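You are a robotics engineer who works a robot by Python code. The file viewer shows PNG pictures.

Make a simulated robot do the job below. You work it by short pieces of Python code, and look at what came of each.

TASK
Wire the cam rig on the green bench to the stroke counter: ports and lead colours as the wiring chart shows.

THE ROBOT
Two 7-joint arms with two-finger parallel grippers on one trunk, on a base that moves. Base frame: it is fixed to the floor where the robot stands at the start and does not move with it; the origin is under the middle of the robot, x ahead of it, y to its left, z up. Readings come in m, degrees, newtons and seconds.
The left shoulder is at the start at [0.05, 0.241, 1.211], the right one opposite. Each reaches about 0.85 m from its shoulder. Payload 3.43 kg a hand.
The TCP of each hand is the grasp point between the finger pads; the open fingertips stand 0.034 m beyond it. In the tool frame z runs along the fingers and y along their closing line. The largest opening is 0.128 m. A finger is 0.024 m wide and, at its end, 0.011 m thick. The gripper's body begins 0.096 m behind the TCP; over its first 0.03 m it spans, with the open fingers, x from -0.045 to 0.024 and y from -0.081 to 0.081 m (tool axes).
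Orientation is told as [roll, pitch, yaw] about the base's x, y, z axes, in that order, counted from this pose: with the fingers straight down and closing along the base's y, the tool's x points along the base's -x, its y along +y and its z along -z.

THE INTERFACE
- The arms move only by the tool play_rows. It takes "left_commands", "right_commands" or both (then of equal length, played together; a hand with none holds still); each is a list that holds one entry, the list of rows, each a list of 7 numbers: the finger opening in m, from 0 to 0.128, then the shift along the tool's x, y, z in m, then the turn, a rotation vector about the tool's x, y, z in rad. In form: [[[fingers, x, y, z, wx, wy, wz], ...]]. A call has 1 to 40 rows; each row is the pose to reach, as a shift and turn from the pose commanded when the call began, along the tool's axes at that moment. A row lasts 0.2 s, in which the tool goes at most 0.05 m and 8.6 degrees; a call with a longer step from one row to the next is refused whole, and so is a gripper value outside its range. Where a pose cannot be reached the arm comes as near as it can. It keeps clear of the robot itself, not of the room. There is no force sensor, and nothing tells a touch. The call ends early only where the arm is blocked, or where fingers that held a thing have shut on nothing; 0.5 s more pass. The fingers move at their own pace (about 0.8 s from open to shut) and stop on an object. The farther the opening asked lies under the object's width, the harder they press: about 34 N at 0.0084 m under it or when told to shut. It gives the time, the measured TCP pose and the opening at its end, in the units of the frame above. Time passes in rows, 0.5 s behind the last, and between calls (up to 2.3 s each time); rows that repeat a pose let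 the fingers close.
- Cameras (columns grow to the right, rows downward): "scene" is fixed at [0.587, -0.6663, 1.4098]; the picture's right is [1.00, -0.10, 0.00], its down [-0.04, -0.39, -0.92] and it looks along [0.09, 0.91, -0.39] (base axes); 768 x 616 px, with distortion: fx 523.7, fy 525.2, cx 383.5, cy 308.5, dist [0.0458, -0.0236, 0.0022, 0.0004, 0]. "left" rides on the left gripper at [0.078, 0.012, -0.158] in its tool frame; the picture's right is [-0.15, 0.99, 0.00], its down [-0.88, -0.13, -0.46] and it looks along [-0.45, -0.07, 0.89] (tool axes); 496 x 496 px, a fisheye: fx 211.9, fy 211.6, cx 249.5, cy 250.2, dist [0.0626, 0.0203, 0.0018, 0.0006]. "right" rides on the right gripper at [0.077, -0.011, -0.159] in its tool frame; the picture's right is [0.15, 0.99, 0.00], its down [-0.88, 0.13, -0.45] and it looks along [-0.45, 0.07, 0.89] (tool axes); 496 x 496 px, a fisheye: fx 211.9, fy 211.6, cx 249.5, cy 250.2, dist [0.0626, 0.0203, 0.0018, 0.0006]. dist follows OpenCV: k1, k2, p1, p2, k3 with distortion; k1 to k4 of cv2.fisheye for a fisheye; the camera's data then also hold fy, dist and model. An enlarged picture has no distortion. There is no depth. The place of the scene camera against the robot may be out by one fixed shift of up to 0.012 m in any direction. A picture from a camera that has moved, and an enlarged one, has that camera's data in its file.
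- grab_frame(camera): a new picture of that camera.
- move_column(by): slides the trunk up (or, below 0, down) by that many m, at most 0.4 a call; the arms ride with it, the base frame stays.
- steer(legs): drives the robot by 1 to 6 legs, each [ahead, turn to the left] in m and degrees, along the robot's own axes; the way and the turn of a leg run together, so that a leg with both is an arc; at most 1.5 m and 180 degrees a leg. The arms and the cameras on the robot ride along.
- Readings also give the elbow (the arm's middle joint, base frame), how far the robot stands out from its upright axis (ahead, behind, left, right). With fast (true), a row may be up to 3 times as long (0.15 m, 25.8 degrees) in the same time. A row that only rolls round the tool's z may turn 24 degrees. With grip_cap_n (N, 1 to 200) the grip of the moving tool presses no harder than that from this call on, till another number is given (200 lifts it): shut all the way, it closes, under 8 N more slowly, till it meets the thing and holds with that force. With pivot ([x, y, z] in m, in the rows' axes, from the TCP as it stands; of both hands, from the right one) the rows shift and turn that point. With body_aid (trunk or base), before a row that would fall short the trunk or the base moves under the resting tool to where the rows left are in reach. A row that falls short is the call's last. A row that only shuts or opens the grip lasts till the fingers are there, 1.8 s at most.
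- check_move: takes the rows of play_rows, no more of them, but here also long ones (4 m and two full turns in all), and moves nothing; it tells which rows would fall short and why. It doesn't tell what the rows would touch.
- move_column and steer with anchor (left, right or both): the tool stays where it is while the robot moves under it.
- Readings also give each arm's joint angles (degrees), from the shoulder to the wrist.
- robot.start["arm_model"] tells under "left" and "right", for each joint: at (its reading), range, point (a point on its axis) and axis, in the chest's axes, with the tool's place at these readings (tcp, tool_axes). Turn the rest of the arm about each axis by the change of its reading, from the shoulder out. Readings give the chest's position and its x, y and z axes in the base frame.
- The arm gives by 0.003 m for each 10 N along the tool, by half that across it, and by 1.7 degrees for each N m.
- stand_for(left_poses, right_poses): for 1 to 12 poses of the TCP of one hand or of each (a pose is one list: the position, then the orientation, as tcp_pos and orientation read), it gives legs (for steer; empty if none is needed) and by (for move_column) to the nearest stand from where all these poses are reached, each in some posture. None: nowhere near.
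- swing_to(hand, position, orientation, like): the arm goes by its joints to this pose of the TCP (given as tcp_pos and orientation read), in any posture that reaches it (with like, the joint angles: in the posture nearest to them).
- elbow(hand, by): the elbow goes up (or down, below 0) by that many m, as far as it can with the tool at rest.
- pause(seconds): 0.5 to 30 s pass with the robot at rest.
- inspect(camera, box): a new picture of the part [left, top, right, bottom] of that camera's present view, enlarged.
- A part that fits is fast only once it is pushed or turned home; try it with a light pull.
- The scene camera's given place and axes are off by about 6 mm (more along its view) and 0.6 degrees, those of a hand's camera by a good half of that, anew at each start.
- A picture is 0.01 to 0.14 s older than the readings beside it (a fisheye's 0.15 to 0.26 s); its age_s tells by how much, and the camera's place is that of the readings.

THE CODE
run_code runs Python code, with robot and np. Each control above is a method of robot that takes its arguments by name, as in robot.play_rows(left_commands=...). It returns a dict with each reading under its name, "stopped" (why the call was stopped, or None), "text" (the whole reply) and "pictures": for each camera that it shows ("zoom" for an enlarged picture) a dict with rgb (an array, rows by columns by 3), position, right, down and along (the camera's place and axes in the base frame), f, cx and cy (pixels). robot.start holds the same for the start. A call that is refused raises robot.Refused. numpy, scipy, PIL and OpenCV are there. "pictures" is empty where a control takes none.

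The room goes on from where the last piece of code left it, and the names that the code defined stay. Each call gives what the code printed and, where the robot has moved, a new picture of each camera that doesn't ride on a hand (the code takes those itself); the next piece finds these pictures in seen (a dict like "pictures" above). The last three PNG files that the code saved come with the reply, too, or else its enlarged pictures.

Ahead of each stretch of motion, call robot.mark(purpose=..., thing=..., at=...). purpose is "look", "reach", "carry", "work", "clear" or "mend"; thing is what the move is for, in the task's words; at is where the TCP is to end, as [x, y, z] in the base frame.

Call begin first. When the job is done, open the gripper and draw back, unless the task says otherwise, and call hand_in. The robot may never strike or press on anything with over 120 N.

Request:
begin()

```text
The code runs in /workdir/runs/start0.
clock: 0.0
left_tcp_pos: [0.375, 0.2304, 1.1525]
left_orientation: [-0.1, 0.0, 0.1]
left_opening: 0.1281
left_joint angles: [-26.5, 135.9, 45.9, 112.9, 130.6, -82.8, 48.9]
left_elbow: [0.1652, 0.4483, 1.4133]
right_tcp_pos: [0.2996, -0.0548, 1.2321]
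right_orientation: [0.1, -0.1, 0.0]
right_opening: 0.128
right_joint angles: [115.4, 20.1, -66.7, 105.0, -56.2, 111.6, -83.2]
right_elbow: [0.3133, -0.3305, 1.345]
trunk travel left (down, up): [-0.383, 0.018]
robot x, y, heading: [0.0011, 0.001, 0.1]
stands out: [0.423, 0.28, 0.52, 0.393]
chest position: [-0.0009, 0.0003, 1.2117]
chest axes: [[1.0, 0.0, 0.0], [0.0, 1.0, 0.0], [0.0, 0.0, 1.0]]
at 0 s; pictures: scene
```

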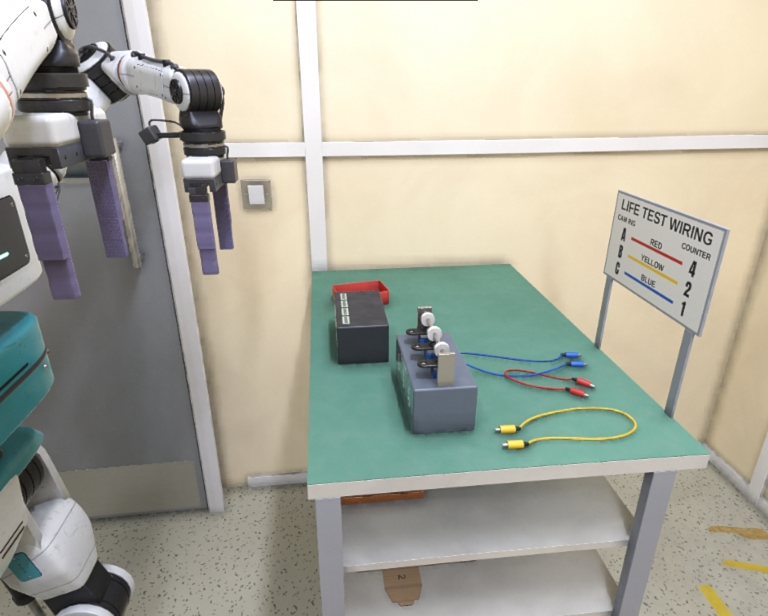

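```python
from PIL import Image
import cv2, json
print(robot.start.keys())
print(robot.start['arm_model'])
def save(p,name): Image.fromarray(np.asarray(p['rgb']).astype(np.uint8)).save(name)
z1=robot.inspect(camera='scene',box=[590,180,750,340])['pictures']['zoom']; save(z1,'z1.png')
z2=robot.inspect(camera='scene',box=[320,270,490,440])['pictures']['zoom']; save(z2,'z2.png')
z3=robot.inspect(camera='scene',box=[460,320,650,470])['pictures']['zoom']; save(z3,'z3.png')
print({k:v for k,v in z3.items() if k!='rgb'}, z3['rgb'].shape)
print({k:v for k,v in robot.start['pictures']['scene'].items() if k!='rgb'})
```

```text
dict_keys(['stopped', 'text', 'clock', 'left_tcp_pos', 'left_orientation', 'left_opening', 'left_joint angles', 'left_elbow', 'right_tcp_pos', 'right_orientation', 'right_opening', 'right_joint angles', 'right_elbow', 'trunk travel left (down, up)', 'robot x, y, heading', 'stands out', 'chest position', 'chest axes', 'pictures', 'arm_model'])
{'left': {'at': [-26.5, 135.9, 45.93, 112.92, 130.58, -82.82, 48.86], 'range': [[-66.0, 170.0], [-23.0, 147.0], [-147.0, 147.0], [2.0, 144.0], [-164.0, 164.0], [-115.0, 115.0], [-172.0, 172.0]], 'point': [[0.05, 0.1767, 0.0], [0.05, 0.2411, 0.0], [0.0798, 0.3059, 0.0598], [0.1662, 0.4466, 0.202], [0.2415, 0.3837, 0.203], [0.3749, 0.2315, 0.1777], [0.375, 0.2314, 0.1227]], 'axis': [[0.0, -1.0, 0.0], [0.895, 0.0, -0.4462], [-0.3204, -0.6959, -0.6427], [0.4271, 0.4995, -0.7537], [-0.654, 0.7463, 0.124], [-0.7521, -0.6591, 0.0001], [-0.0006, 0.0007, 1.0]], 'slides': [False, False, False, False, False, False, False], 'tcp': [0.3751, 0.2313, -0.0583], 'tool_axes': [[-1.0, -0.0015, -0.0006], [-0.0015, 1.0, -0.0007], [0.0006, -0.0007, -1.0]]}, 'right': {'at': [115.43, 20.05, -66.7, 105.03, -56.23, 111.62, -83.23], 'range': [[-66.0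, 170.0], [-23.0, 147.0], [-147.0, 147.0], [2.0, 144.0], [-164.0, 164.0], [-115.0, 115.0], [-172.0, 172.0]], 'point': [[0.05, -0.1768, 0.0], [0.05, -0.2412, 0.0], [0.1289, -0.273, 0.0375], [0.3153, -0.3302, 0.1349], [0.3218, -0.2438, 0.1809], [0.2995, -0.0557, 0.2565], [0.2995, -0.0555, 0.2015]], 'axis': [[0.0, -1.0, 0.0], [0.4294, 0.0, -0.9031], [0.8483, -0.3429, 0.4034], [-0.5169, -0.3715, 0.7712], [-0.1093, 0.9222, 0.371], [-0.9931, -0.1173, -0.0012], [0.0009, 0.0028, -1.0]], 'slides': [False, False, False, False, False, False, False], 'tcp': [0.2997, -0.055, 0.0205], 'tool_axes': [[-1.0, 0.0006, -0.0009], [0.0006, 1.0, 0.0028], [0.0009, 0.0028, -1.0]]}}
{'position': array([ 0.587 , -0.6663,  1.4098]), 'right': array([ 0.9954, -0.0954,  0.    ]), 'down': array([-0.0377, -0.3927, -0.9189]), 'along': array([ 0.0877,  0.9147, -0.3945]), 'f': 2142.9, 'cx': -311.1, 'cy': -42.7, 'age_s': 0.046} (614, 768, 3)
{'position': array([ 0.587 , -0.6663,  1.4098]), 'right': array([ 0.9954, -0.0954,  0.    ]), 'down': array([-0.0377, -0.3927, -0.9189]), 'along': array([ 0.0877,  0.9147, -0.3945]), 'f': 523.7, 'cx': 383.5, 'cy': 308.5, 'fy': 525.2, 'dist': array([ 0.0458, -0.0236,  0.0022,  0.0004,  0.    ]), 'model': 'radial', 'age_s': 0.046}
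at 0 s; pictures: z1.png, z2.png, z3.png
```

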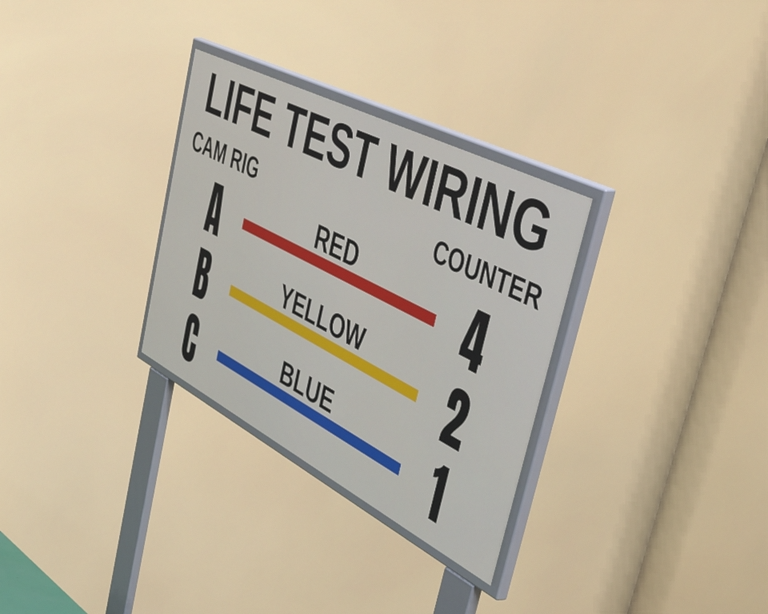

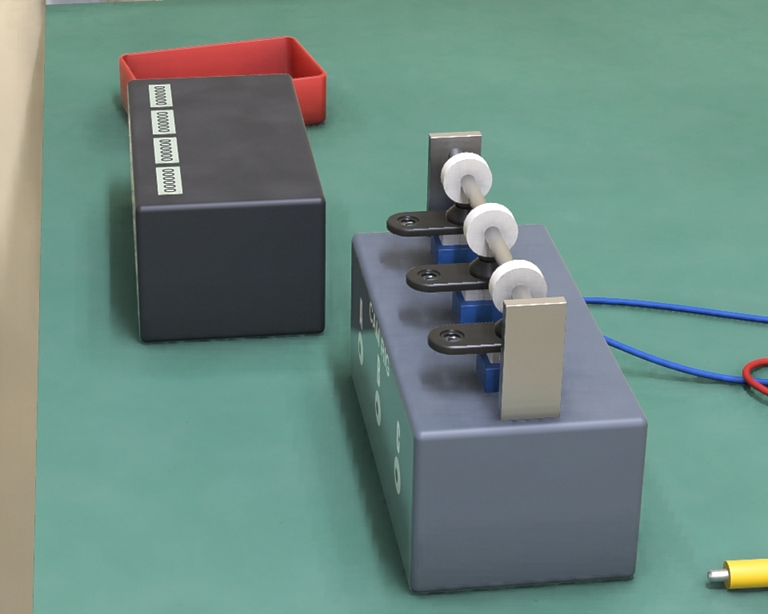

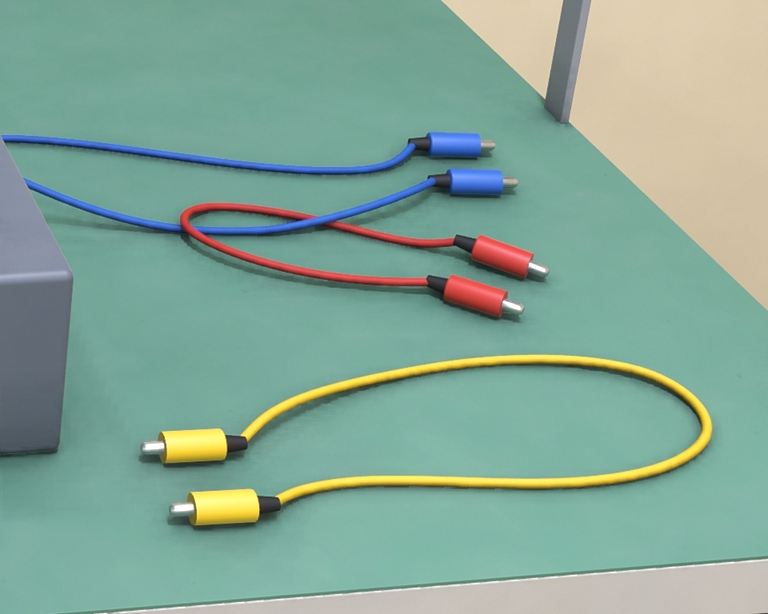

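```python
L0=robot.grab_frame(camera='left')['pictures']['left']; R0=robot.grab_frame(camera='right')['pictures']['right']
def big(p,name,s=2):
    im=Image.fromarray(np.asarray(p['rgb']).astype(np.uint8)); im.resize((im.width*s,im.height*s),Image.LANCZOS).save(name)
big(L0,'l.png');big(R0,'r.png')
for p in (L0,R0): print({k:v for k,v in p.items() if k!='rgb'})
```

```text
{'position': array([0.2969, 0.2439, 1.3116]), 'right': array([ 0.1453,  0.9893, -0.0016]), 'down': array([ 0.8805, -0.1286,  0.4562]), 'along': array([ 0.4512, -0.0678, -0.8898]), 'f': 211.9, 'cx': 249.5, 'cy': 250.2, 'fy': 211.6, 'dist': array([0.0626, 0.0203, 0.0018, 0.0006]), 'model': 'fisheye', 'age_s': 0.2}
{'position': array([ 0.2219, -0.0647,  1.3902]), 'right': array([-0.145 ,  0.9894,  0.0025]), 'down': array([0.8799, 0.1278, 0.4578]), 'along': array([ 0.4526,  0.0685, -0.8891]), 'f': 211.9, 'cx': 249.5, 'cy': 250.2, 'fy': 211.6, 'dist': array([0.0626, 0.0203, 0.0018, 0.0006]), 'model': 'fisheye', 'age_s': 0.201}
at 0 s; pictures: l.png, r.png
```

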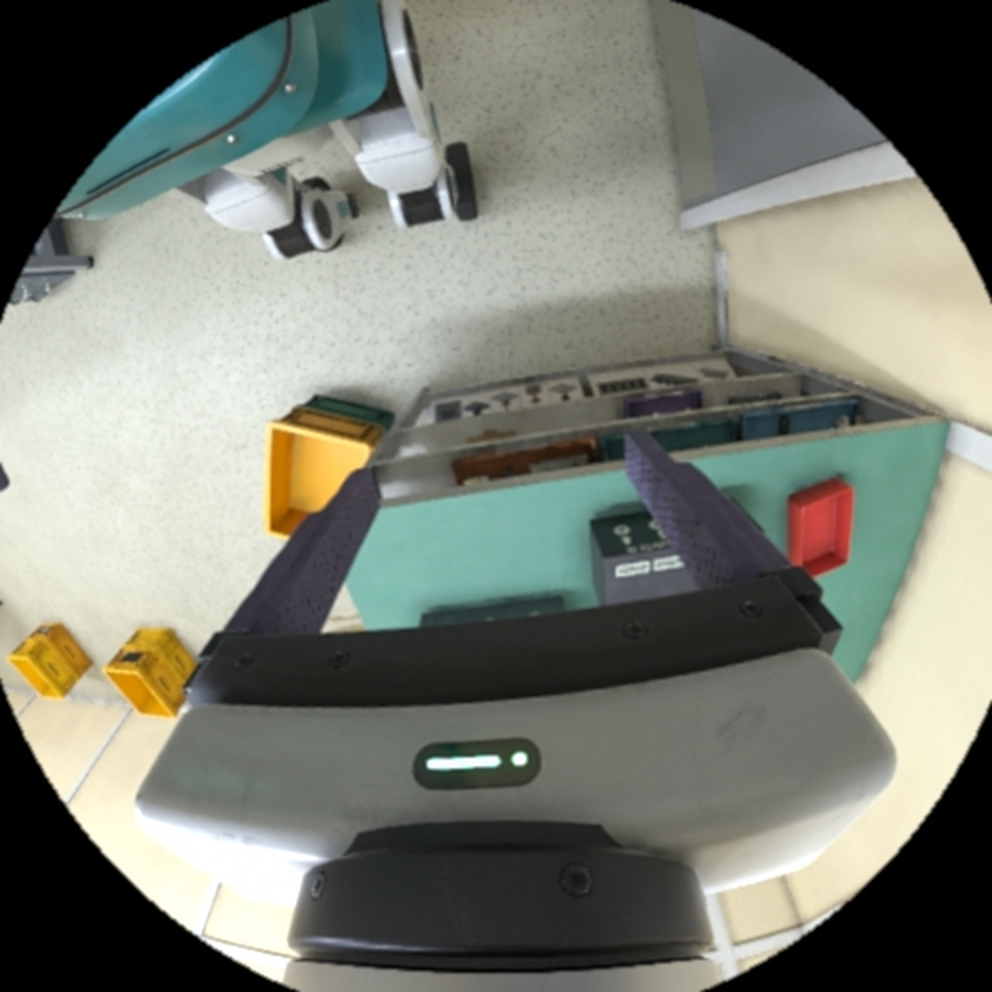

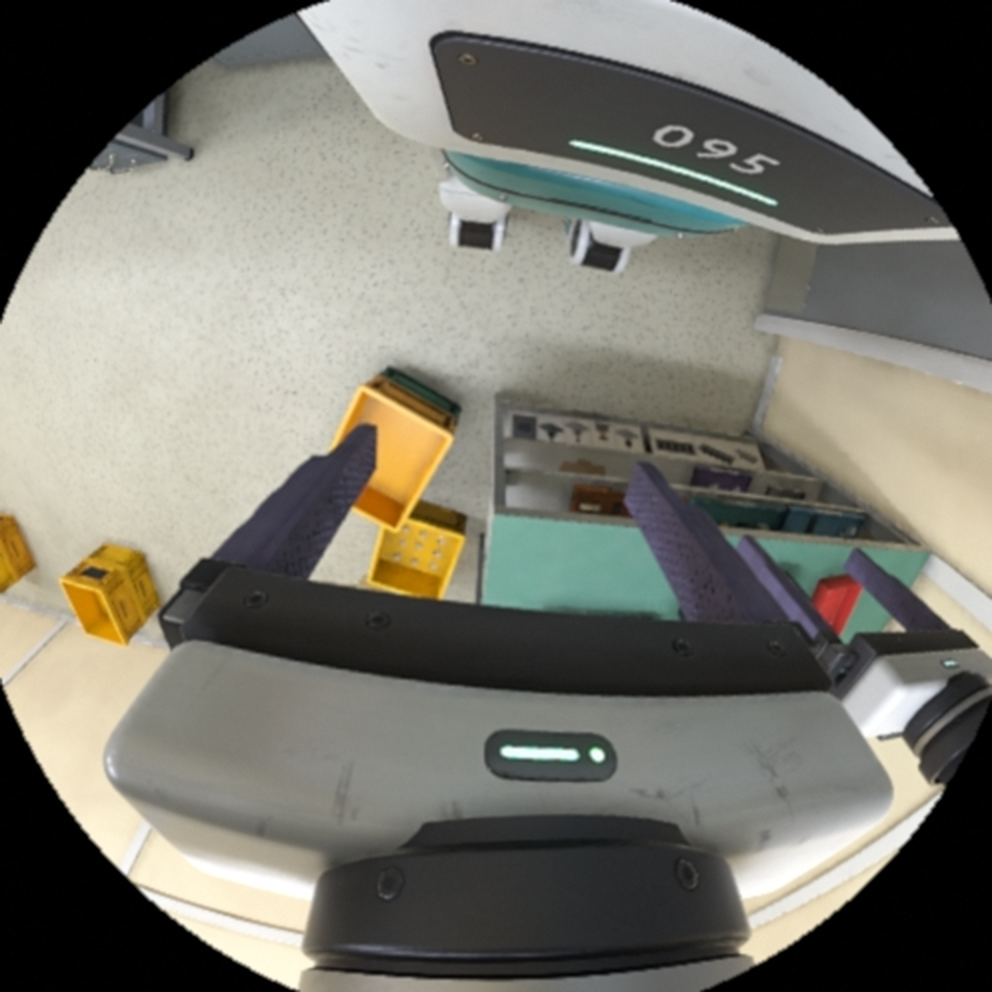

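```python
S0=robot.start['pictures']['scene']
def ray(p,u,v):
    fx=p['f'];fy=p.get('fy',fx)
    K=np.array([[fx,0,p['cx']],[0,fy,p['cy']],[0,0,1.]])
    pt=np.array([[[u,v]]],float)
    if 'dist' in p and p.get('model')=='fisheye':
        xd=(u-p['cx'])/fx; yd=(v-p['cy'])/fy; td=np.hypot(xd,yd); k=p['dist']; t=td
        for i in range(30):
            f=t*(1+k[0]*t**2+k[1]*t**4+k[2]*t**6+k[3]*t**8)-td
            t-=f/(1+3*k[0]*t**2+5*k[1]*t**4+7*k[2]*t**6+9*k[3]*t**8)
        s=np.sin(t)/max(td,1e-9); c=np.array([xd*s,yd*s,np.cos(t)])
    elif 'dist' in p:
        q=cv2.undistortPoints(pt,K,np.array(p['dist']))[0,0]; c=np.array([q[0],q[1],1])
    else: c=np.array([(u-p['cx'])/fx,(v-p['cy'])/fy,1])
    d=c[0]*np.array(p['right'])+c[1]*np.array(p['down'])+c[2]*np.array(p['along'])
    return np.array(p['position'],float),d/np.linalg.norm(d)
def proj(p,X):
    d=np.array(X,float)-p['position']; c=np.array([d@p['right'],d@p['down'],d@p['along']])
    fx=p['f'];fy=p.get('fy',fx)
    if 'dist' in p and p.get('model')=='fisheye':
        r=np.hypot(c[0],c[1]);t=np.arctan2(r,c[2]);k=p['dist'];td=t*(1+k[0]*t**2+k[1]*t**4+k[2]*t**6+k[3]*t**8)
        return np.array([p['cx']+fx*td*c[0]/r,p['cy']+fy*td*c[1]/r])
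    if 'dist' in p:
        K=np.array([[fx,0,p['cx']],[0,fy,p['cy']],[0,0,1.]])
        return cv2.projectPoints(c.reshape(1,1,3),np.zeros(3),np.zeros(3),K,np.array(p['dist']))[0][0,0]
    return np.array([p['cx']+fx*c[0]/c[2],p['cy']+fy*c[1]/c[2]])
def onz(p,u,v,z):
    o,d=ray(p,u,v); return o+d*(z-o[2])/d[2]
def tri(*obs):
    A=np.zeros((3,3));b=np.zeros(3);rs=[]
    for p,u,v in obs:
        o,d=ray(p,u,v);M=np.eye(3)-np.outer(d,d);A+=M;b+=M@o;rs.append((o,M))
    X=np.linalg.solve(A,b); return X,[round(float(np.linalg.norm(M@(X-o))),4) for o,M in rs]
np.set_printoptions(precision=4,suppress=True)
def zoom(cam,box,name=None):
    z=robot.inspect(camera=cam,box=[int(round(b)) for b in box])['pictures']['zoom']
    if name: save(z,name)
    return z
print(tri((S0,307.5,484),(L0,190,253),(R0,246,257)))
print(tri((S0,311.5,271),(L0,474,210.5),(R0,463,275)))
zl1=zoom('left',[280,225,390,315],'zl1.png')
zl2=zoom('left',[160,230,300,330],'zl2.png')
zs=zoom('scene',[290,400,420,510],'zs.png')
```

```text
(array([0.539 , 0.0084, 0.8047]), [0.0149, 0.0307, 0.036])
(array([0.4988, 0.9195, 0.8486]), [0.0184, 0.0054, 0.0137])
at 0 s; pictures: zl1.png, zl2.png, zs.png
```

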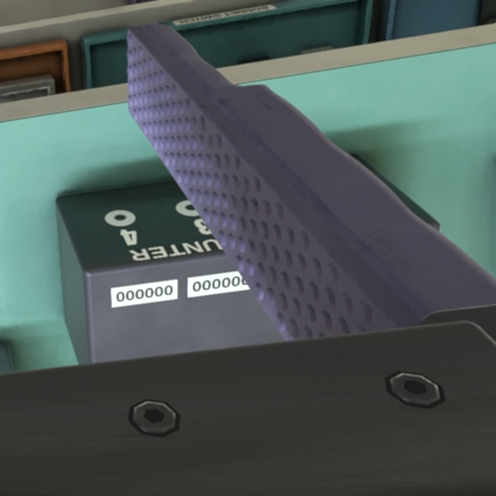

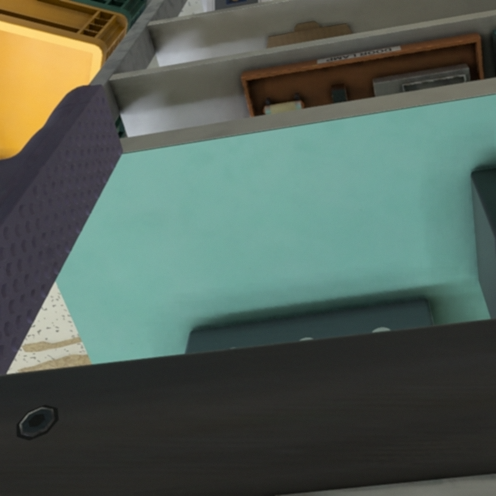

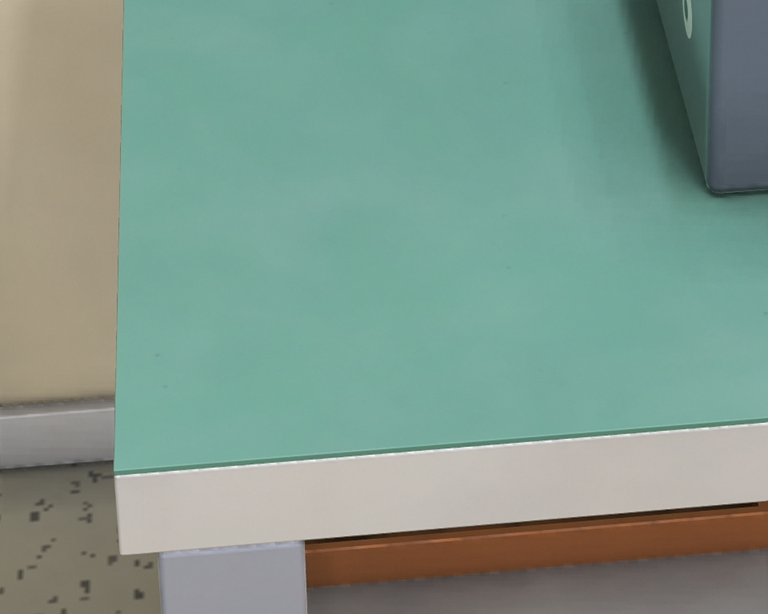

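```python
zr=zoom('right',[220,230,290,300],'zr.png')
print(tri((zs,114,470),(R0,246,257)))
# counter front right bottom, top
print(tri((z2,141,340),(zl1,57,197)))
print(tri((z2,136,207),(zl1,86,272)))
print(tri((z2,414,594),(zl2,190,330)))
z4=zoom('scene',[385,300,485,440],'z4.png')
z5=zoom('scene',[325,275,405,370],'z5.png')
```

```text
(array([ 0.5277, -0.0273,  0.8458]), [0.0048, 0.0048])
(array([0.579 , 0.3206, 0.8554]), [0.0065, 0.0065])
(array([0.5794, 0.3208, 0.9413]), [0.0066, 0.0066])
(array([0.7049, 0.0701, 0.8511]), [0.0057, 0.0057])
at 0 s; pictures: zr.png, z4.png, z5.png
```

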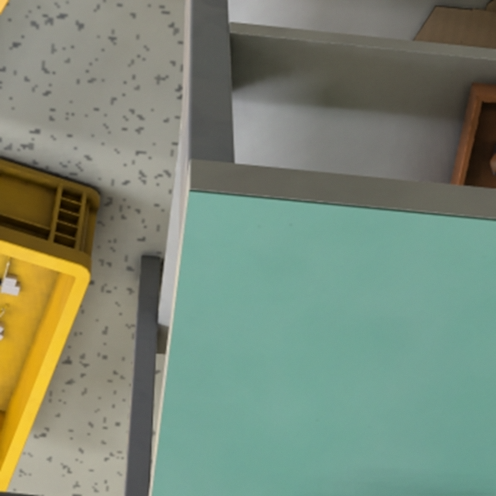

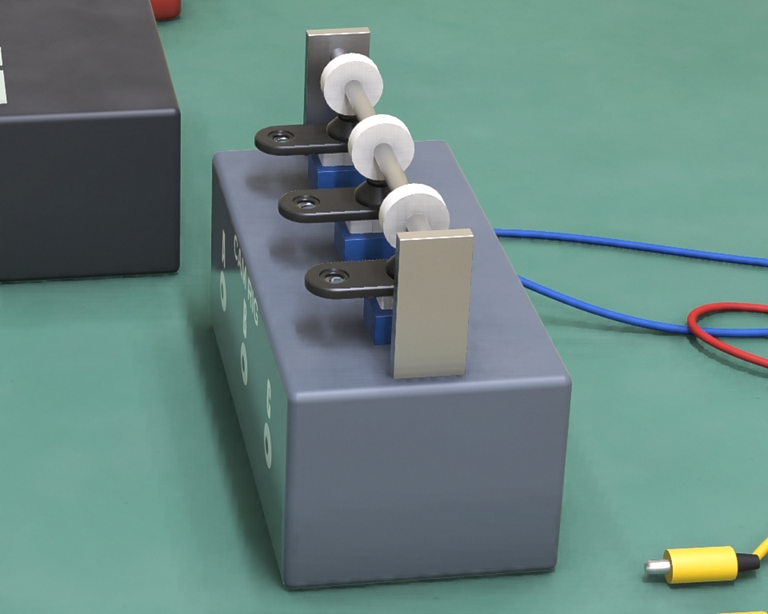

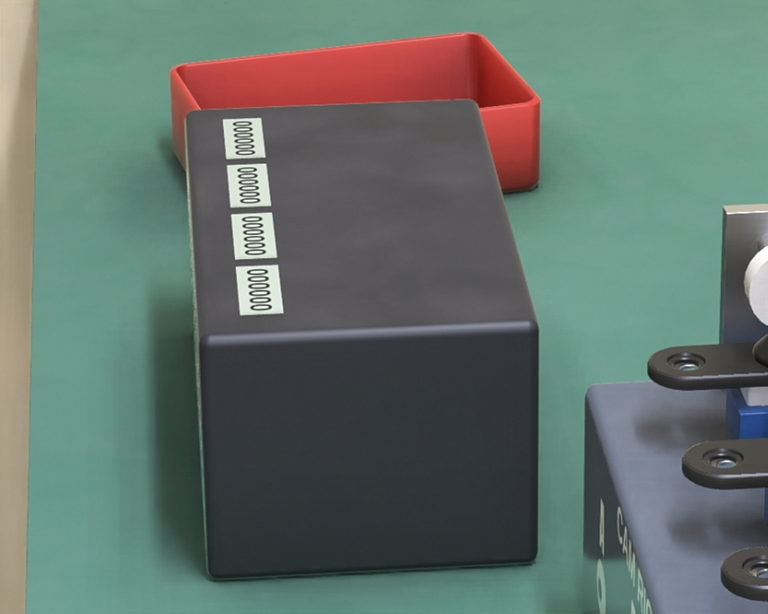

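```python
ZT=0.85
print('corner',tri((zs,114,470),(zr,191,191)))
for n,(u,v) in dict(c1=(307.5,484),c2=(709,454),c3=(511,264),c4=(311.5,271)).items(): print(n,onz(S0,u,v,ZT))
print('rig bottom',onz(z4,285,589,ZT),onz(z4,556,571,ZT),onz(z4,211,325,ZT))
for h in (0.925,0.93,0.935): print('rig top',h,onz(z4,289,393,h),onz(z4,571,378,h),onz(z4,213,154,h),onz(z4,447,141,h))
print('cnt bottom',onz(z5,209,580,ZT),onz(z5,537,562,ZT))
for h in (0.93,0.935,0.94): print('cnt top',h,onz(z5,201,338,h),onz(z5,538,322,h),onz(z5,186,111,h),onz(z5,477,99,h))
pl={'b1':((428,145),(481,145),(495,145),(410,145)),'b2':((449,181),(503,182),(518,182),(430,180)),'r1':((474,249),(531,266),(549,272),(455,241)),'r2':((447,288),(505,304),(524,309),(428,282)),'y1':((226,444),(162,446),(141,448),(247,443)),'y2':((259,505),(191,508),(169,510),(280,504))}
for n,q in pl.items():
    P=[onz(z3,u,v,ZT+0.007) for u,v in q]; d=P[1]-P[0]
    print(n,'back',P[0],'front',P[1],'tip',P[2],'boot',P[3],'len',np.linalg.norm(d).round(4),np.linalg.norm(P[2]-P[1]).round(4),'dir',np.degrees(np.arctan2(d[1],d[0])).round(1))
def topview(p,x0,x1,y0,y1,z,res=0.001):
    xs=np.arange(x1,x0,-res);ys=np.arange(y1,y0,-res)
    X,Y=np.meshgrid(xs,ys,indexing='ij');P=np.stack([X,Y,np.full_like(X,z)],-1)-p['position']
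    c=np.stack([P@p['right'],P@p['down'],P@p['along']],-1)
    fx=p['f'];fy=p.get('fy',fx)
    if p.get('model')=='fisheye':
        r=np.hypot(c[...,0],c[...,1]);t=np.arctan2(r,c[...,2]);k=p['dist'];td=t*(1+k[0]*t**2+k[1]*t**4+k[2]*t**6+k[3]*t**8);a=td*c[...,0]/r;b=td*c[...,1]/r
    else:
        a=c[...,0]/c[...,2];b=c[...,1]/c[...,2]
        if 'dist' in p:
            k=p['dist'];r2=a*a+b*b;g=1+k[0]*r2+k[1]*r2**2;a,b=a*g+2*k[2]*a*b+k[3]*(r2+2*a*a),b*g+k[2]*(r2+2*b*b)+2*k[3]*a*b
    im=cv2.remap(np.asarray(p['rgb']).astype(np.uint8),(p['cx']+fx*a).astype(np.float32),(p['cy']+fy*b).astype(np.float32),cv2.INTER_CUBIC)
    im=np.ascontiguousarray(im)
    st=0.05 if res<0.0008 else 0.1
    for x in np.arange(np.ceil(x0/st)*st,x1,st):
        r=int((x1-x)/res);cv2.line(im,(0,r),(12,r),(255,255,255),1);cv2.putText(im,'%.2f'%x,(14,r+4),0,0.4,(255,255,255),1)
        for y in np.arange(np.ceil(y0/st)*st,y1,st): cv2.circle(im,(int((y1-y)/res),r),1,(255,255,255),-1)
    for y in np.arange(np.ceil(y0/st)*st,y1,st):
        c_=int((y1-y)/res);cv2.putText(im,'%.2f'%y,(c_-14,12),0,0.4,(255,255,255),1)
    return im
zb=zoom('scene',[300,255,720,490])
Image.fromarray(topview(zb,0.48,1.25,-0.1,0.8,ZT+0.003,0.001)).save('top.png')
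z6=zoom('scene',[460,335,600,405],'z6.png')
z7=zoom('scene',[490,355,560,395],'z7.png')
```

```text
corner (array([ 0.5282, -0.0244,  0.8442]), [0.0039, 0.0039])
c1 [ 0.5323 -0.0272  0.85  ]
c2 [ 1.1829 -0.0143  0.85  ]
c3 [1.1748 0.9682 0.85  ]
c4 [0.5081 0.9607 0.85  ]
rig bottom [0.7091 0.078  0.85  ] [0.8185 0.0793 0.85  ] [0.704  0.2841 0.85  ]
rig top 0.925 [0.7126 0.1019 0.925 ] [0.8252 0.1022 0.925 ] [0.708  0.3154 0.925 ] [0.8216 0.3187 0.925 ]
rig top 0.93 [0.7113 0.094  0.93  ] [0.8228 0.0943 0.93  ] [0.7067 0.3053 0.93  ] [0.8192 0.3086 0.93  ]
rig top 0.935 [0.71   0.0861 0.935 ] [0.8203 0.0864 0.935 ] [0.7055 0.2951 0.935 ] [0.8168 0.2984 0.935 ]
cnt bottom [0.584  0.3347 0.85  ] [0.6944 0.3365 0.85  ]
cnt top 0.93 [0.5844 0.3546 0.93  ] [0.6965 0.3564 0.93  ] [0.5815 0.5607 0.93  ] [0.6943 0.5627 0.93  ]
cnt top 0.935 [0.5844 0.344  0.935 ] [0.6953 0.3458 0.935 ] [0.5815 0.5479 0.935 ] [0.6932 0.5499 0.935 ]
cnt top 0.94 [0.5844 0.3334 0.94  ] [0.6942 0.3351 0.94  ] [0.5816 0.5352 0.94  ] [0.6921 0.5371 0.94  ]
b1 back [1.0848 0.3199 0.857 ] front [1.1134 0.3172 0.857 ] tip [1.121  0.3164 0.857 ] boot [1.0751 0.3209 0.857 ] len 0.0288 0.0076 dir -5.5
b2 back [1.0794 0.2804 0.857 ] front [1.1072 0.2766 0.857 ] tip [1.115  0.2759 0.857 ] boot [1.0699 0.2824 0.857 ] len 0.028 0.0079 dir -7.7
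r1 back [1.0628 0.2128 0.857 ] front [1.0837 0.1947 0.857 ] tip [1.0899 0.1886 0.857 ] boot [1.0567 0.2211 0.857 ] len 0.0276 0.0088 dir -40.9
r2 back [1.0344 0.1793 0.857 ] front [1.0559 0.163  0.857 ] tip [1.0629 0.1579 0.857 ] boot [1.0275 0.1854 0.857 ] len 0.027 0.0086 dir -37.2
y1 back [0.8882 0.0683 0.857 ] front [0.8605 0.0695 0.857 ] tip [0.8512 0.069  0.857 ] boot [0.8973 0.0682 0.857 ] len 0.0277 0.0093 dir 177.5
y2 back [0.8882 0.0267 0.857 ] front [0.8598 0.0274 0.857 ] tip [0.8505 0.027  0.857 ] boot [0.897  0.0265 0.857 ] len 0.0284 0.0094 dir 178.5
at 0 s; pictures: top.png, z6.png, z7.png
```

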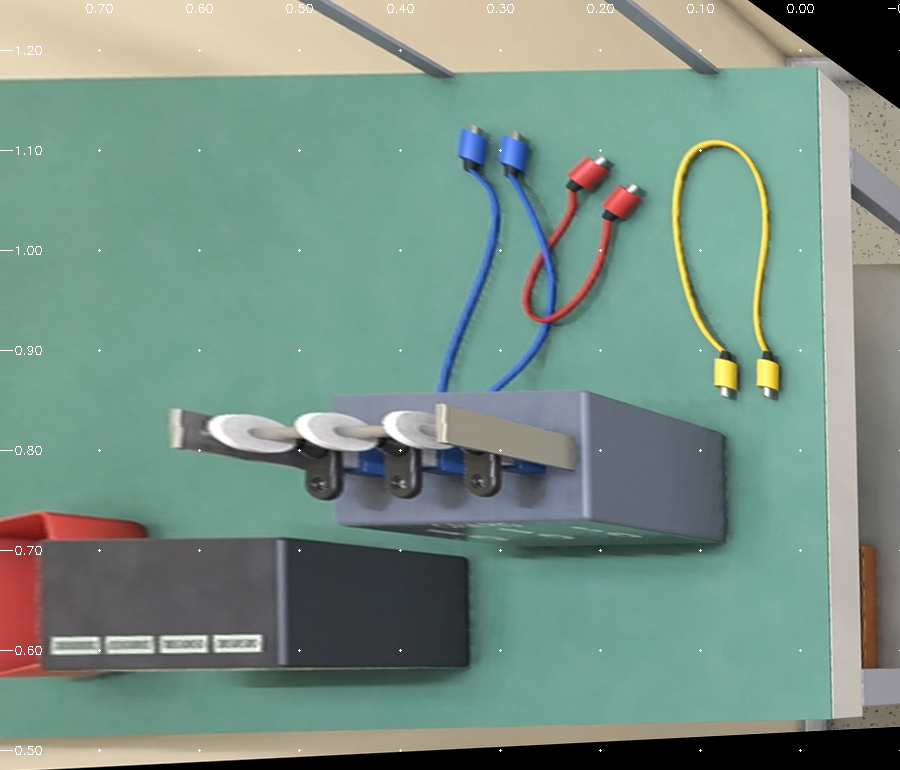

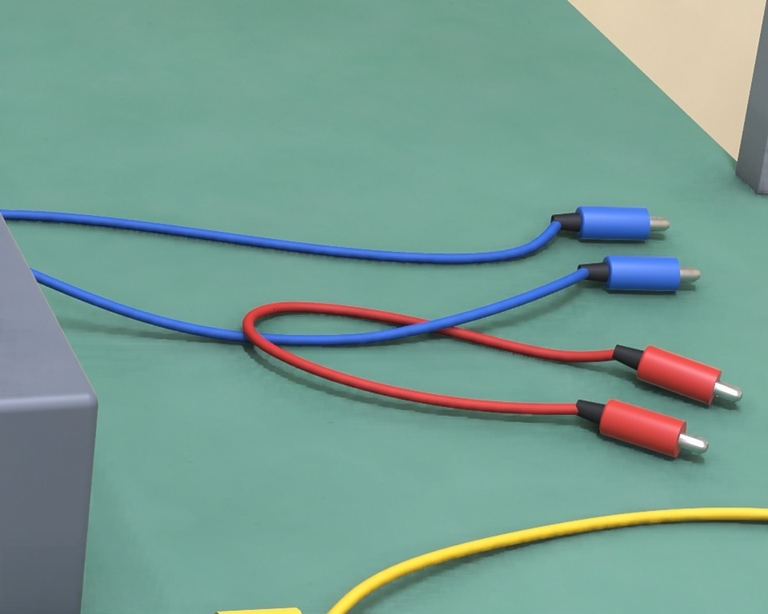

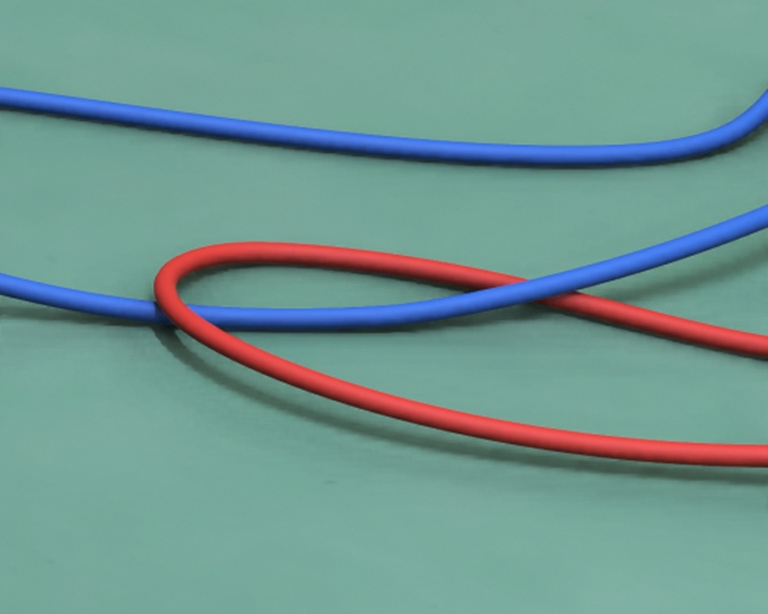

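```python
zf=zoom('scene',[130,100,270,290],'zf.png')
zw=zoom('left',[90,0,260,150],'zw.png')
zs2=zoom('scene',[0,100,330,616],'zs2.png')
print('wheel L',onz(L0,230,110,0.07),onz(R0,300,136,0.07),'wheel R',onz(L0,145,128,0.07),onz(R0,238,125,0.07))
for (u,v) in [(387,368),(461,408),(365,385),(453,435),(398,528),(335,445),(465,515),(420,503)]:
    print((u,v),[onz(R0,u/2,v/2,z)[:2] for z in (0,0.2,0.4)])
print(tri((R0,365/2,385/2),(L0,268/2,424/2)),tri((R0,398/2,528/2),(L0,268/2,534/2)))
for pitch in (0,-20,-35,-45,-60):
    try:
        r=robot.stand_for(left_poses=[[1.09,0.32,0.885,0,pitch,0]]); print(pitch,r['text'])
    except Exception as e: print(e)
```

```text
wheel L [0.0692 0.1689 0.07  ] [0.0979 0.2224 0.07  ] wheel R [ 0.0555 -0.3313  0.07  ] [ 0.0958 -0.1472  0.07  ]
(387, 368) [array([ 0.4953, -0.3952]), array([ 0.4559, -0.3477]), array([ 0.4166, -0.3001])]
(461, 408) [array([ 0.6018, -0.1347]), array([ 0.5471, -0.1246]), array([ 0.4925, -0.1146])]
(365, 385) [array([ 0.5609, -0.4682]), array([ 0.5122, -0.4101]), array([ 0.4634, -0.3521])]
(453, 435) [array([ 0.7011, -0.1513]), array([ 0.6322, -0.1389]), array([ 0.5632, -0.1264])]
(398, 528) [array([ 1.1053, -0.328 ]), array([ 0.9782, -0.2901]), array([ 0.8511, -0.2523])]
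(335, 445) [array([ 0.792 , -0.5752]), array([ 0.71  , -0.5017]), array([ 0.628 , -0.4283])]
(465, 515) [array([ 1.0092, -0.0752]), array([ 0.8959, -0.0737]), array([ 0.7827, -0.0722])]
(420, 503) [array([ 0.9828, -0.248 ]), array([ 0.8733, -0.2216]), array([ 0.7639, -0.1952])]
(array([ 0.4738, -0.3599,  0.3764]), [0.0046, 0.0046]) (array([ 0.5851, -0.1743,  0.7898]), [0.0156, 0.0156])
0 legs: None
by: None
-20 legs: [[0.0, 45.0], [0.3182, 0.0], [0.0, -105.0]]
by: -0.1
-35 legs: [[0.0, 45.0], [0.3182, 0.0], [0.0, -105.0]]
by: -0.1
-45 legs: [[0.0, 33.7], [0.2704, 0.0], [0.0, -93.7]]
by: -0.1
-60 legs: [[0.0, 33.7], [0.2704, 0.0], [0.0, -63.7]]
by: -0.2
at 0 s; pictures: scene, zf.png, zw.png, zs2.png
```

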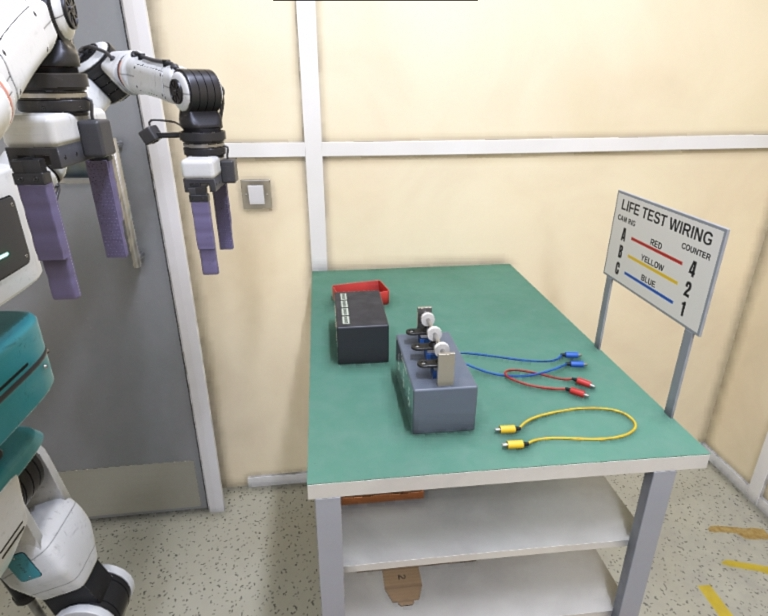

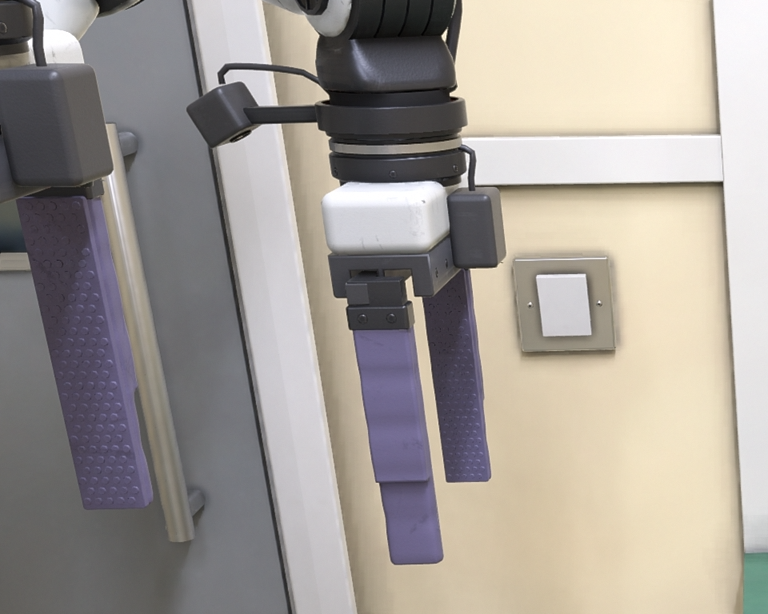

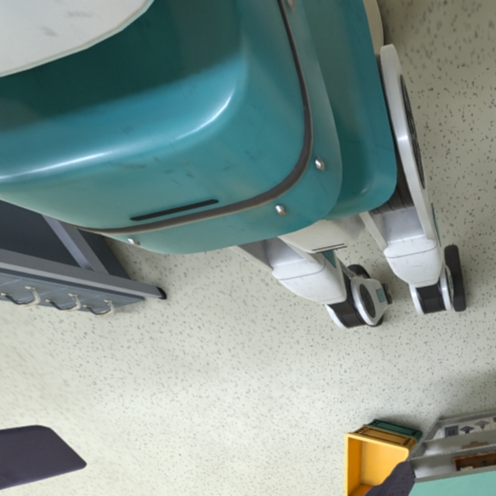

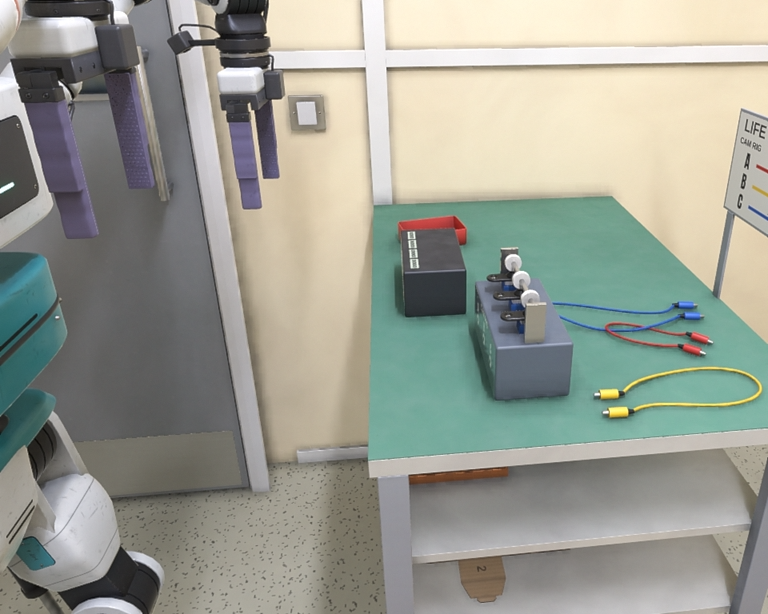

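```python
from scipy.spatial.transform import Rotation as Rot, Slerp
from scipy.optimize import least_squares
RB=np.diag([-1.,1,-1])
def Rof(o): return Rot.from_euler('xyz',o,degrees=True).as_matrix()@RB
def oof(R): return Rot.from_matrix(R@RB).as_euler('xyz',degrees=True)
AM=robot.start['arm_model']
def fk(q,h='left',allp=False):
    m=AM[h];R=np.eye(3);t=np.zeros(3);pts=[]
    for i in range(7):
        p=np.array(m['point'][i]);a=np.array(m['axis'][i]);a=a/np.linalg.norm(a)
        pts.append(R@p+t)
        Ri=cv2.Rodrigues(a*np.radians(q[i]-m['at'][i]))[0]
        t=t+R@(p-Ri@p);R=R@Ri
    P=R@np.array(m['tcp'])+t;T=R@np.array(m['tool_axes']).T
    return (P,T,pts) if allp else (P,T)
def Rz(a): return Rot.from_euler('z',a,degrees=True).as_matrix()
def ik(P,R,st,q0,h='left',w=1e-4):
    C=Rz(st[2]);c=np.array([st[0],st[1],st[3]]);Pl=C.T@(P-c);Rl=C.T@R
    rg=np.array(AM[h]['range'])
    def f(q):
        p,T=fk(q,h);return np.r_[p-Pl,0.3*cv2.Rodrigues(T@Rl.T)[0].ravel(),w*np.radians(q-q0)*10]
    s=least_squares(f,np.clip(q0,rg[:,0]+1,rg[:,1]-1),bounds=(rg[:,0],rg[:,1]),x_scale=50,max_nfev=60)
    pts=fk(s.x,h,True)[2]
    return s.x,np.linalg.norm(s.fun[:6]),C@pts[3]+c
def pose(c,tilt,yaw):
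    o=[0,-tilt,yaw];return list(np.round(np.array(c)-0.030*Rof(o)[:,2],4))+o
PS={'r2':pose([1.043,0.173,0.857],30,-37),'A':pose([0.66,0.245,0.895],30,0),'r1':pose([0.61,0.05,0.857],5,-90),'p4':pose([0.545,0.365,0.895],5,0),
'y1':pose([0.876,0.069,0.857],3,178),'B':pose([0.67,0.183,0.895],3,0),'y2':pose([0.876,0.027,0.857],3,178),'p2':pose([0.545,0.458,0.895],3,0),
'b2':pose([1.09,0.279,0.857],35,-8),'C':pose([0.66,0.12,0.895],35,0),'b1':pose([1.097,0.319,0.857],35,-5),'p1':pose([0.545,0.505,0.895],20,0)}
print(robot.stand_for(left_poses=[[float(x) for x in v] for v in PS.values()])['text'])
for ks in (['r2','A'],['r2','A','p4'],['b2','C'],['b2','C','p1'],['y1','B','y2','p2']):
    print(ks,robot.stand_for(left_poses=[[float(x) for x in PS[k]] for k in ks])['text'])
for k,v in PS.items(): print(k,np.array(v[:3])-0.236*Rof(v[3:])[:,2])
# probing how near the base is let to the bench
for x in (0.80,0.85,0.88,0.92,0.95,1.0):
    print(x,robot.stand_for(left_poses=[[x,0.466,0.95,0,0,0]],right_poses=[[x,-0.016,0.95,0,0,0]])['text'].replace('\n',' '))
```

```text
legs: [[0.0, 45.0], [0.3182, 0.0], [0.0, -105.0]]
by: -0.3
['r2', 'A'] legs: [[0.0, 18.4], [0.2372, 0.0], [0.0, -78.4]]
by: -0.3
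['r2', 'A', 'p4'] legs: [[0.0, 18.4], [0.2372, 0.0], [0.0, -78.4]]
by: -0.3
['b2', 'C'] legs: [[0.0, 33.7], [0.2704, 0.0], [0.0, -63.7]]
by: -0.1
['b2', 'C', 'p1'] legs: [[0.0, 33.7], [0.2704, 0.0], [0.0, -63.7]]
by: -0.2
['y1', 'B', 'y2', 'p2'] legs: [[0.225, 0.0], [0.0, -60.0]]
by: 0.0
r2 [0.9368 0.253  1.0874]
A [0.527  0.245  1.1254]
r1 [0.61   0.0732 1.122 ]
p4 [0.5218 0.365  1.16  ]
y1 [0.8899 0.0685 1.1227]
B [0.656  0.183  1.1607]
y2 [0.8899 0.0265 1.1227]
p2 [0.531  0.458  1.1607]
b2 [0.939  0.3002 1.0749]
C [0.5074 0.12   1.1129]
b1 [0.9451 0.3323 1.0749]
p1 [0.454 0.505 1.145]
0.8 legs: [[0.0, 45.0], [0.3182, 0.0], [0.0, -45.0]] by: 0.0
0.85 legs: [[0.0, 45.0], [0.3182, 0.0], [0.0, -45.0]] by: 0.0
0.88 legs: None by: None
0.92 legs: None by: None
0.95 legs: None by: None
1.0 legs: None by: None
at 0 s; pictures: scene
```

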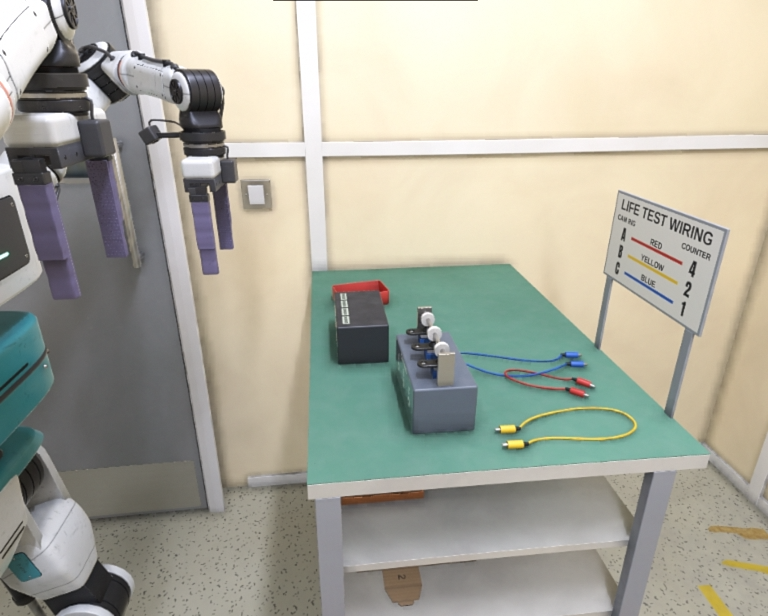

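```python
CMD={h:(np.array(robot.start[h+'_tcp_pos']),Rof(robot.start[h+'_orientation'])) for h in ('left','right')}
def rel(h,P,R,g):
    P0,R0_=CMD[h]
    return [float(g)]+[float(x) for x in R0_.T@(np.array(P)-P0)]+[float(x) for x in Rot.from_matrix(R0_.T@R).as_rotvec()]
def vcheck(st,seq,h='left',cur=(0,0,0),dz=0):
    C=Rz(st[2]-cur[2]);rows=[]
    for v in seq:
        P=C.T@(np.array(v[:3])-[st[0],st[1],dz])+[cur[0],cur[1],0];R=C.T@Rof(v[3:]);rows.append(rel(h,P,R,0.03))
    try: return robot.check_move(**{h+'_commands':[rows]})
    except robot.Refused as e: return {'text':'REF '+str(e)}
red=[pose([0.85,0.2,1.1],20,-37),pose([1.043,0.173,0.92],25,-37),pose([1.043,0.173,0.857],25,-37),pose([0.95,0.3,1.2],25,-30),pose([0.8,0.31,1.3],25,-20),pose([0.62,0.15,1.25],25,0),pose([0.62,0.15,1.15],25,0),pose([0.54,0.365,0.895],25,0),pose([0.566,0.365,0.895],25,0),pose([0.54,0.3,1.0],15,-20),pose([0.62,0.15,0.857],5,-70),pose([0.66,0.245,0.895],5,0),pose([0.69,0.245,0.895],5,0)]
for st in [(0.22,-0.05,-40),(0.22,0.0,-35),(0.22,0.0,-45),(0.22,0.05,-30),(0.22,0,-25)]:
    r=vcheck(st,red);print(st,r['text'])
print(r.keys())
```

```text
(0.22, -0.05, -40) left hand would fall short: row 7, 8, 9, 10, 11, 12, 13 (row 7: joint 4 at its end (1 is at the shoulder); short by 0.019 m and 0.0 degrees; another posture of the arm reaches the last pose; with body_aid the robot looks for a place from which the rows are in reach)
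(0.22, 0.0, -35) left hand would fall short: row 5, 6, 7, 8, 9, 10, 11, 12 (row 5: joint 1, 6 at its end (1 is at the shoulder); short by 0.097 m and 5.0 degrees; another posture of the arm reaches the last pose; with body_aid the robot looks for a place from which the rows are in reach)
(0.22, 0.0, -45) left hand would fall short: row 7, 8, 9, 10, 11, 12, 13 (row 7: joint 4 at its end (1 is at the shoulder); short by 0.03 m and 0.0 degrees; another posture of the arm reaches the last pose; with body_aid the robot looks for a place from which the rows are in reach)
(0.22, 0.05, -30) left hand would fall short: row 2, 3, 4, 8, 9, 10, 11, 12, 13 (row 2: joint 1, 5 at its end (1 is at the shoulder); short by 0.007 m and 0.0 degrees; another posture of the arm reaches the last pose; with body_aid the robot looks for a place from which the rows are in reach)
(0.22, 0, -25) left hand would fall short: row 2, 3, 4, 8, 9, 10, 11, 12 (row 2: joint 1, 5 at its end (1 is at the shoulder); short by 0.027 m and 0.0 degrees; another posture of the arm reaches the last pose; with body_aid the robot looks for a place from which the rows are in reach)
dict_keys(['stopped', 'text', 'left hand would fall short', 'pictures'])
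at 0 s; pictures: scene
```

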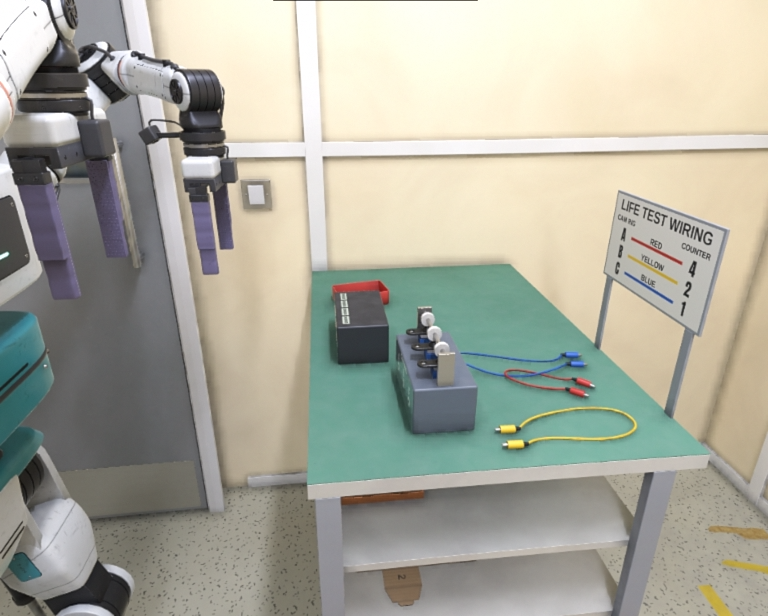

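```python
for q in ([0,0,0,2,0,0,0],[90,0,0,2,0,0,0],[0,90,0,2,0,0,0],[0,0,0,90,0,0,0]):
    P,T,pts=fk(np.array(q,float),'left',True);print(q,P,pts[1],pts[3],pts[5]);
def axes0(h):
    m=AM[h];R=np.eye(3);ax=[]
    for i in range(7):
        a=np.array(m['axis'][i]);a/=np.linalg.norm(a);ax.append(R@a);R=R@cv2.Rodrigues(a*np.radians(-m['at'][i]))[0]
    return np.array(ax)
print(axes0('left'));print(fk(np.zeros(7),'left',True));print(axes0('right'));print(fk(np.zeros(7),'right',True))
```

```text
[0, 0, 0, 2, 0, 0, 0] [ 0.0688  0.2412 -0.8465] [0.05   0.2411 0.    ] [ 0.07    0.2411 -0.3101] [ 0.0605  0.2411 -0.6106]
[90, 0, 0, 2, 0, 0, 0] [0.8965 0.2412 0.0188] [0.05   0.2411 0.    ] [0.3601 0.2411 0.02  ] [0.6606 0.2411 0.0105]
[0, 90, 0, 2, 0, 0, 0] [0.0687 1.0876 0.0001] [0.05   0.2411 0.    ] [ 0.0699  0.5512 -0.    ] [0.0604 0.8517 0.    ]
[0, 0, 0, 90, 0, 0, 0] [ 0.606   0.2412 -0.33  ] [0.05   0.2411 0.    ] [ 0.07    0.2411 -0.3101] [ 0.37    0.2411 -0.33  ]
[[ 0.     -1.      0.    ]
 [ 1.      0.      0.    ]
 [-0.     -0.      1.    ]
 [ 0.     -1.     -0.0001]
 [-0.0001 -0.0001  1.    ]
 [ 0.     -1.     -0.0001]
 [ 0.     -0.0001  1.    ]]
(array([ 0.0501,  0.2412, -0.8461]), array([[-1.    ,  0.    , -0.    ],
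       [ 0.    ,  1.    ,  0.0001],
       [ 0.    ,  0.0001, -1.    ]]), [array([0.05  , 0.1767, 0.    ]), array([0.05  , 0.2411, 0.    ]), array([ 0.05  ,  0.2411, -0.0931]), array([ 0.07  ,  0.2411, -0.3101]), array([ 0.05  ,  0.2411, -0.4061]), array([ 0.05  ,  0.2411, -0.6101]), array([ 0.0501,  0.2411, -0.6651])])
[[ 0.     -1.      0.    ]
 [-1.      0.      0.    ]
 [ 0.     -0.0001 -1.    ]
 [ 0.     -1.      0.0001]
 [ 0.     -0.0001 -1.    ]
 [-0.0001 -1.      0.0002]
 [ 0.0001 -0.0001 -1.    ]]
(array([ 0.05  , -0.2413, -0.846 ]), array([[-1.    ,  0.0001,  0.0001],
       [ 0.0001,  1.    , -0.0001],
       [-0.0001, -0.0001, -1.    ]]), [array([ 0.05  , -0.1768,  0.    ]), array([ 0.05  , -0.2412,  0.    ]), array([ 0.05  , -0.2411, -0.093 ]), array([ 0.07  , -0.2412, -0.31  ]), array([ 0.0499, -0.2412, -0.406 ]), array([ 0.05  , -0.2412, -0.61  ]), array([ 0.05  , -0.2413, -0.665 ])])
at 0 s; pictures: none, as the robot has not moved
```

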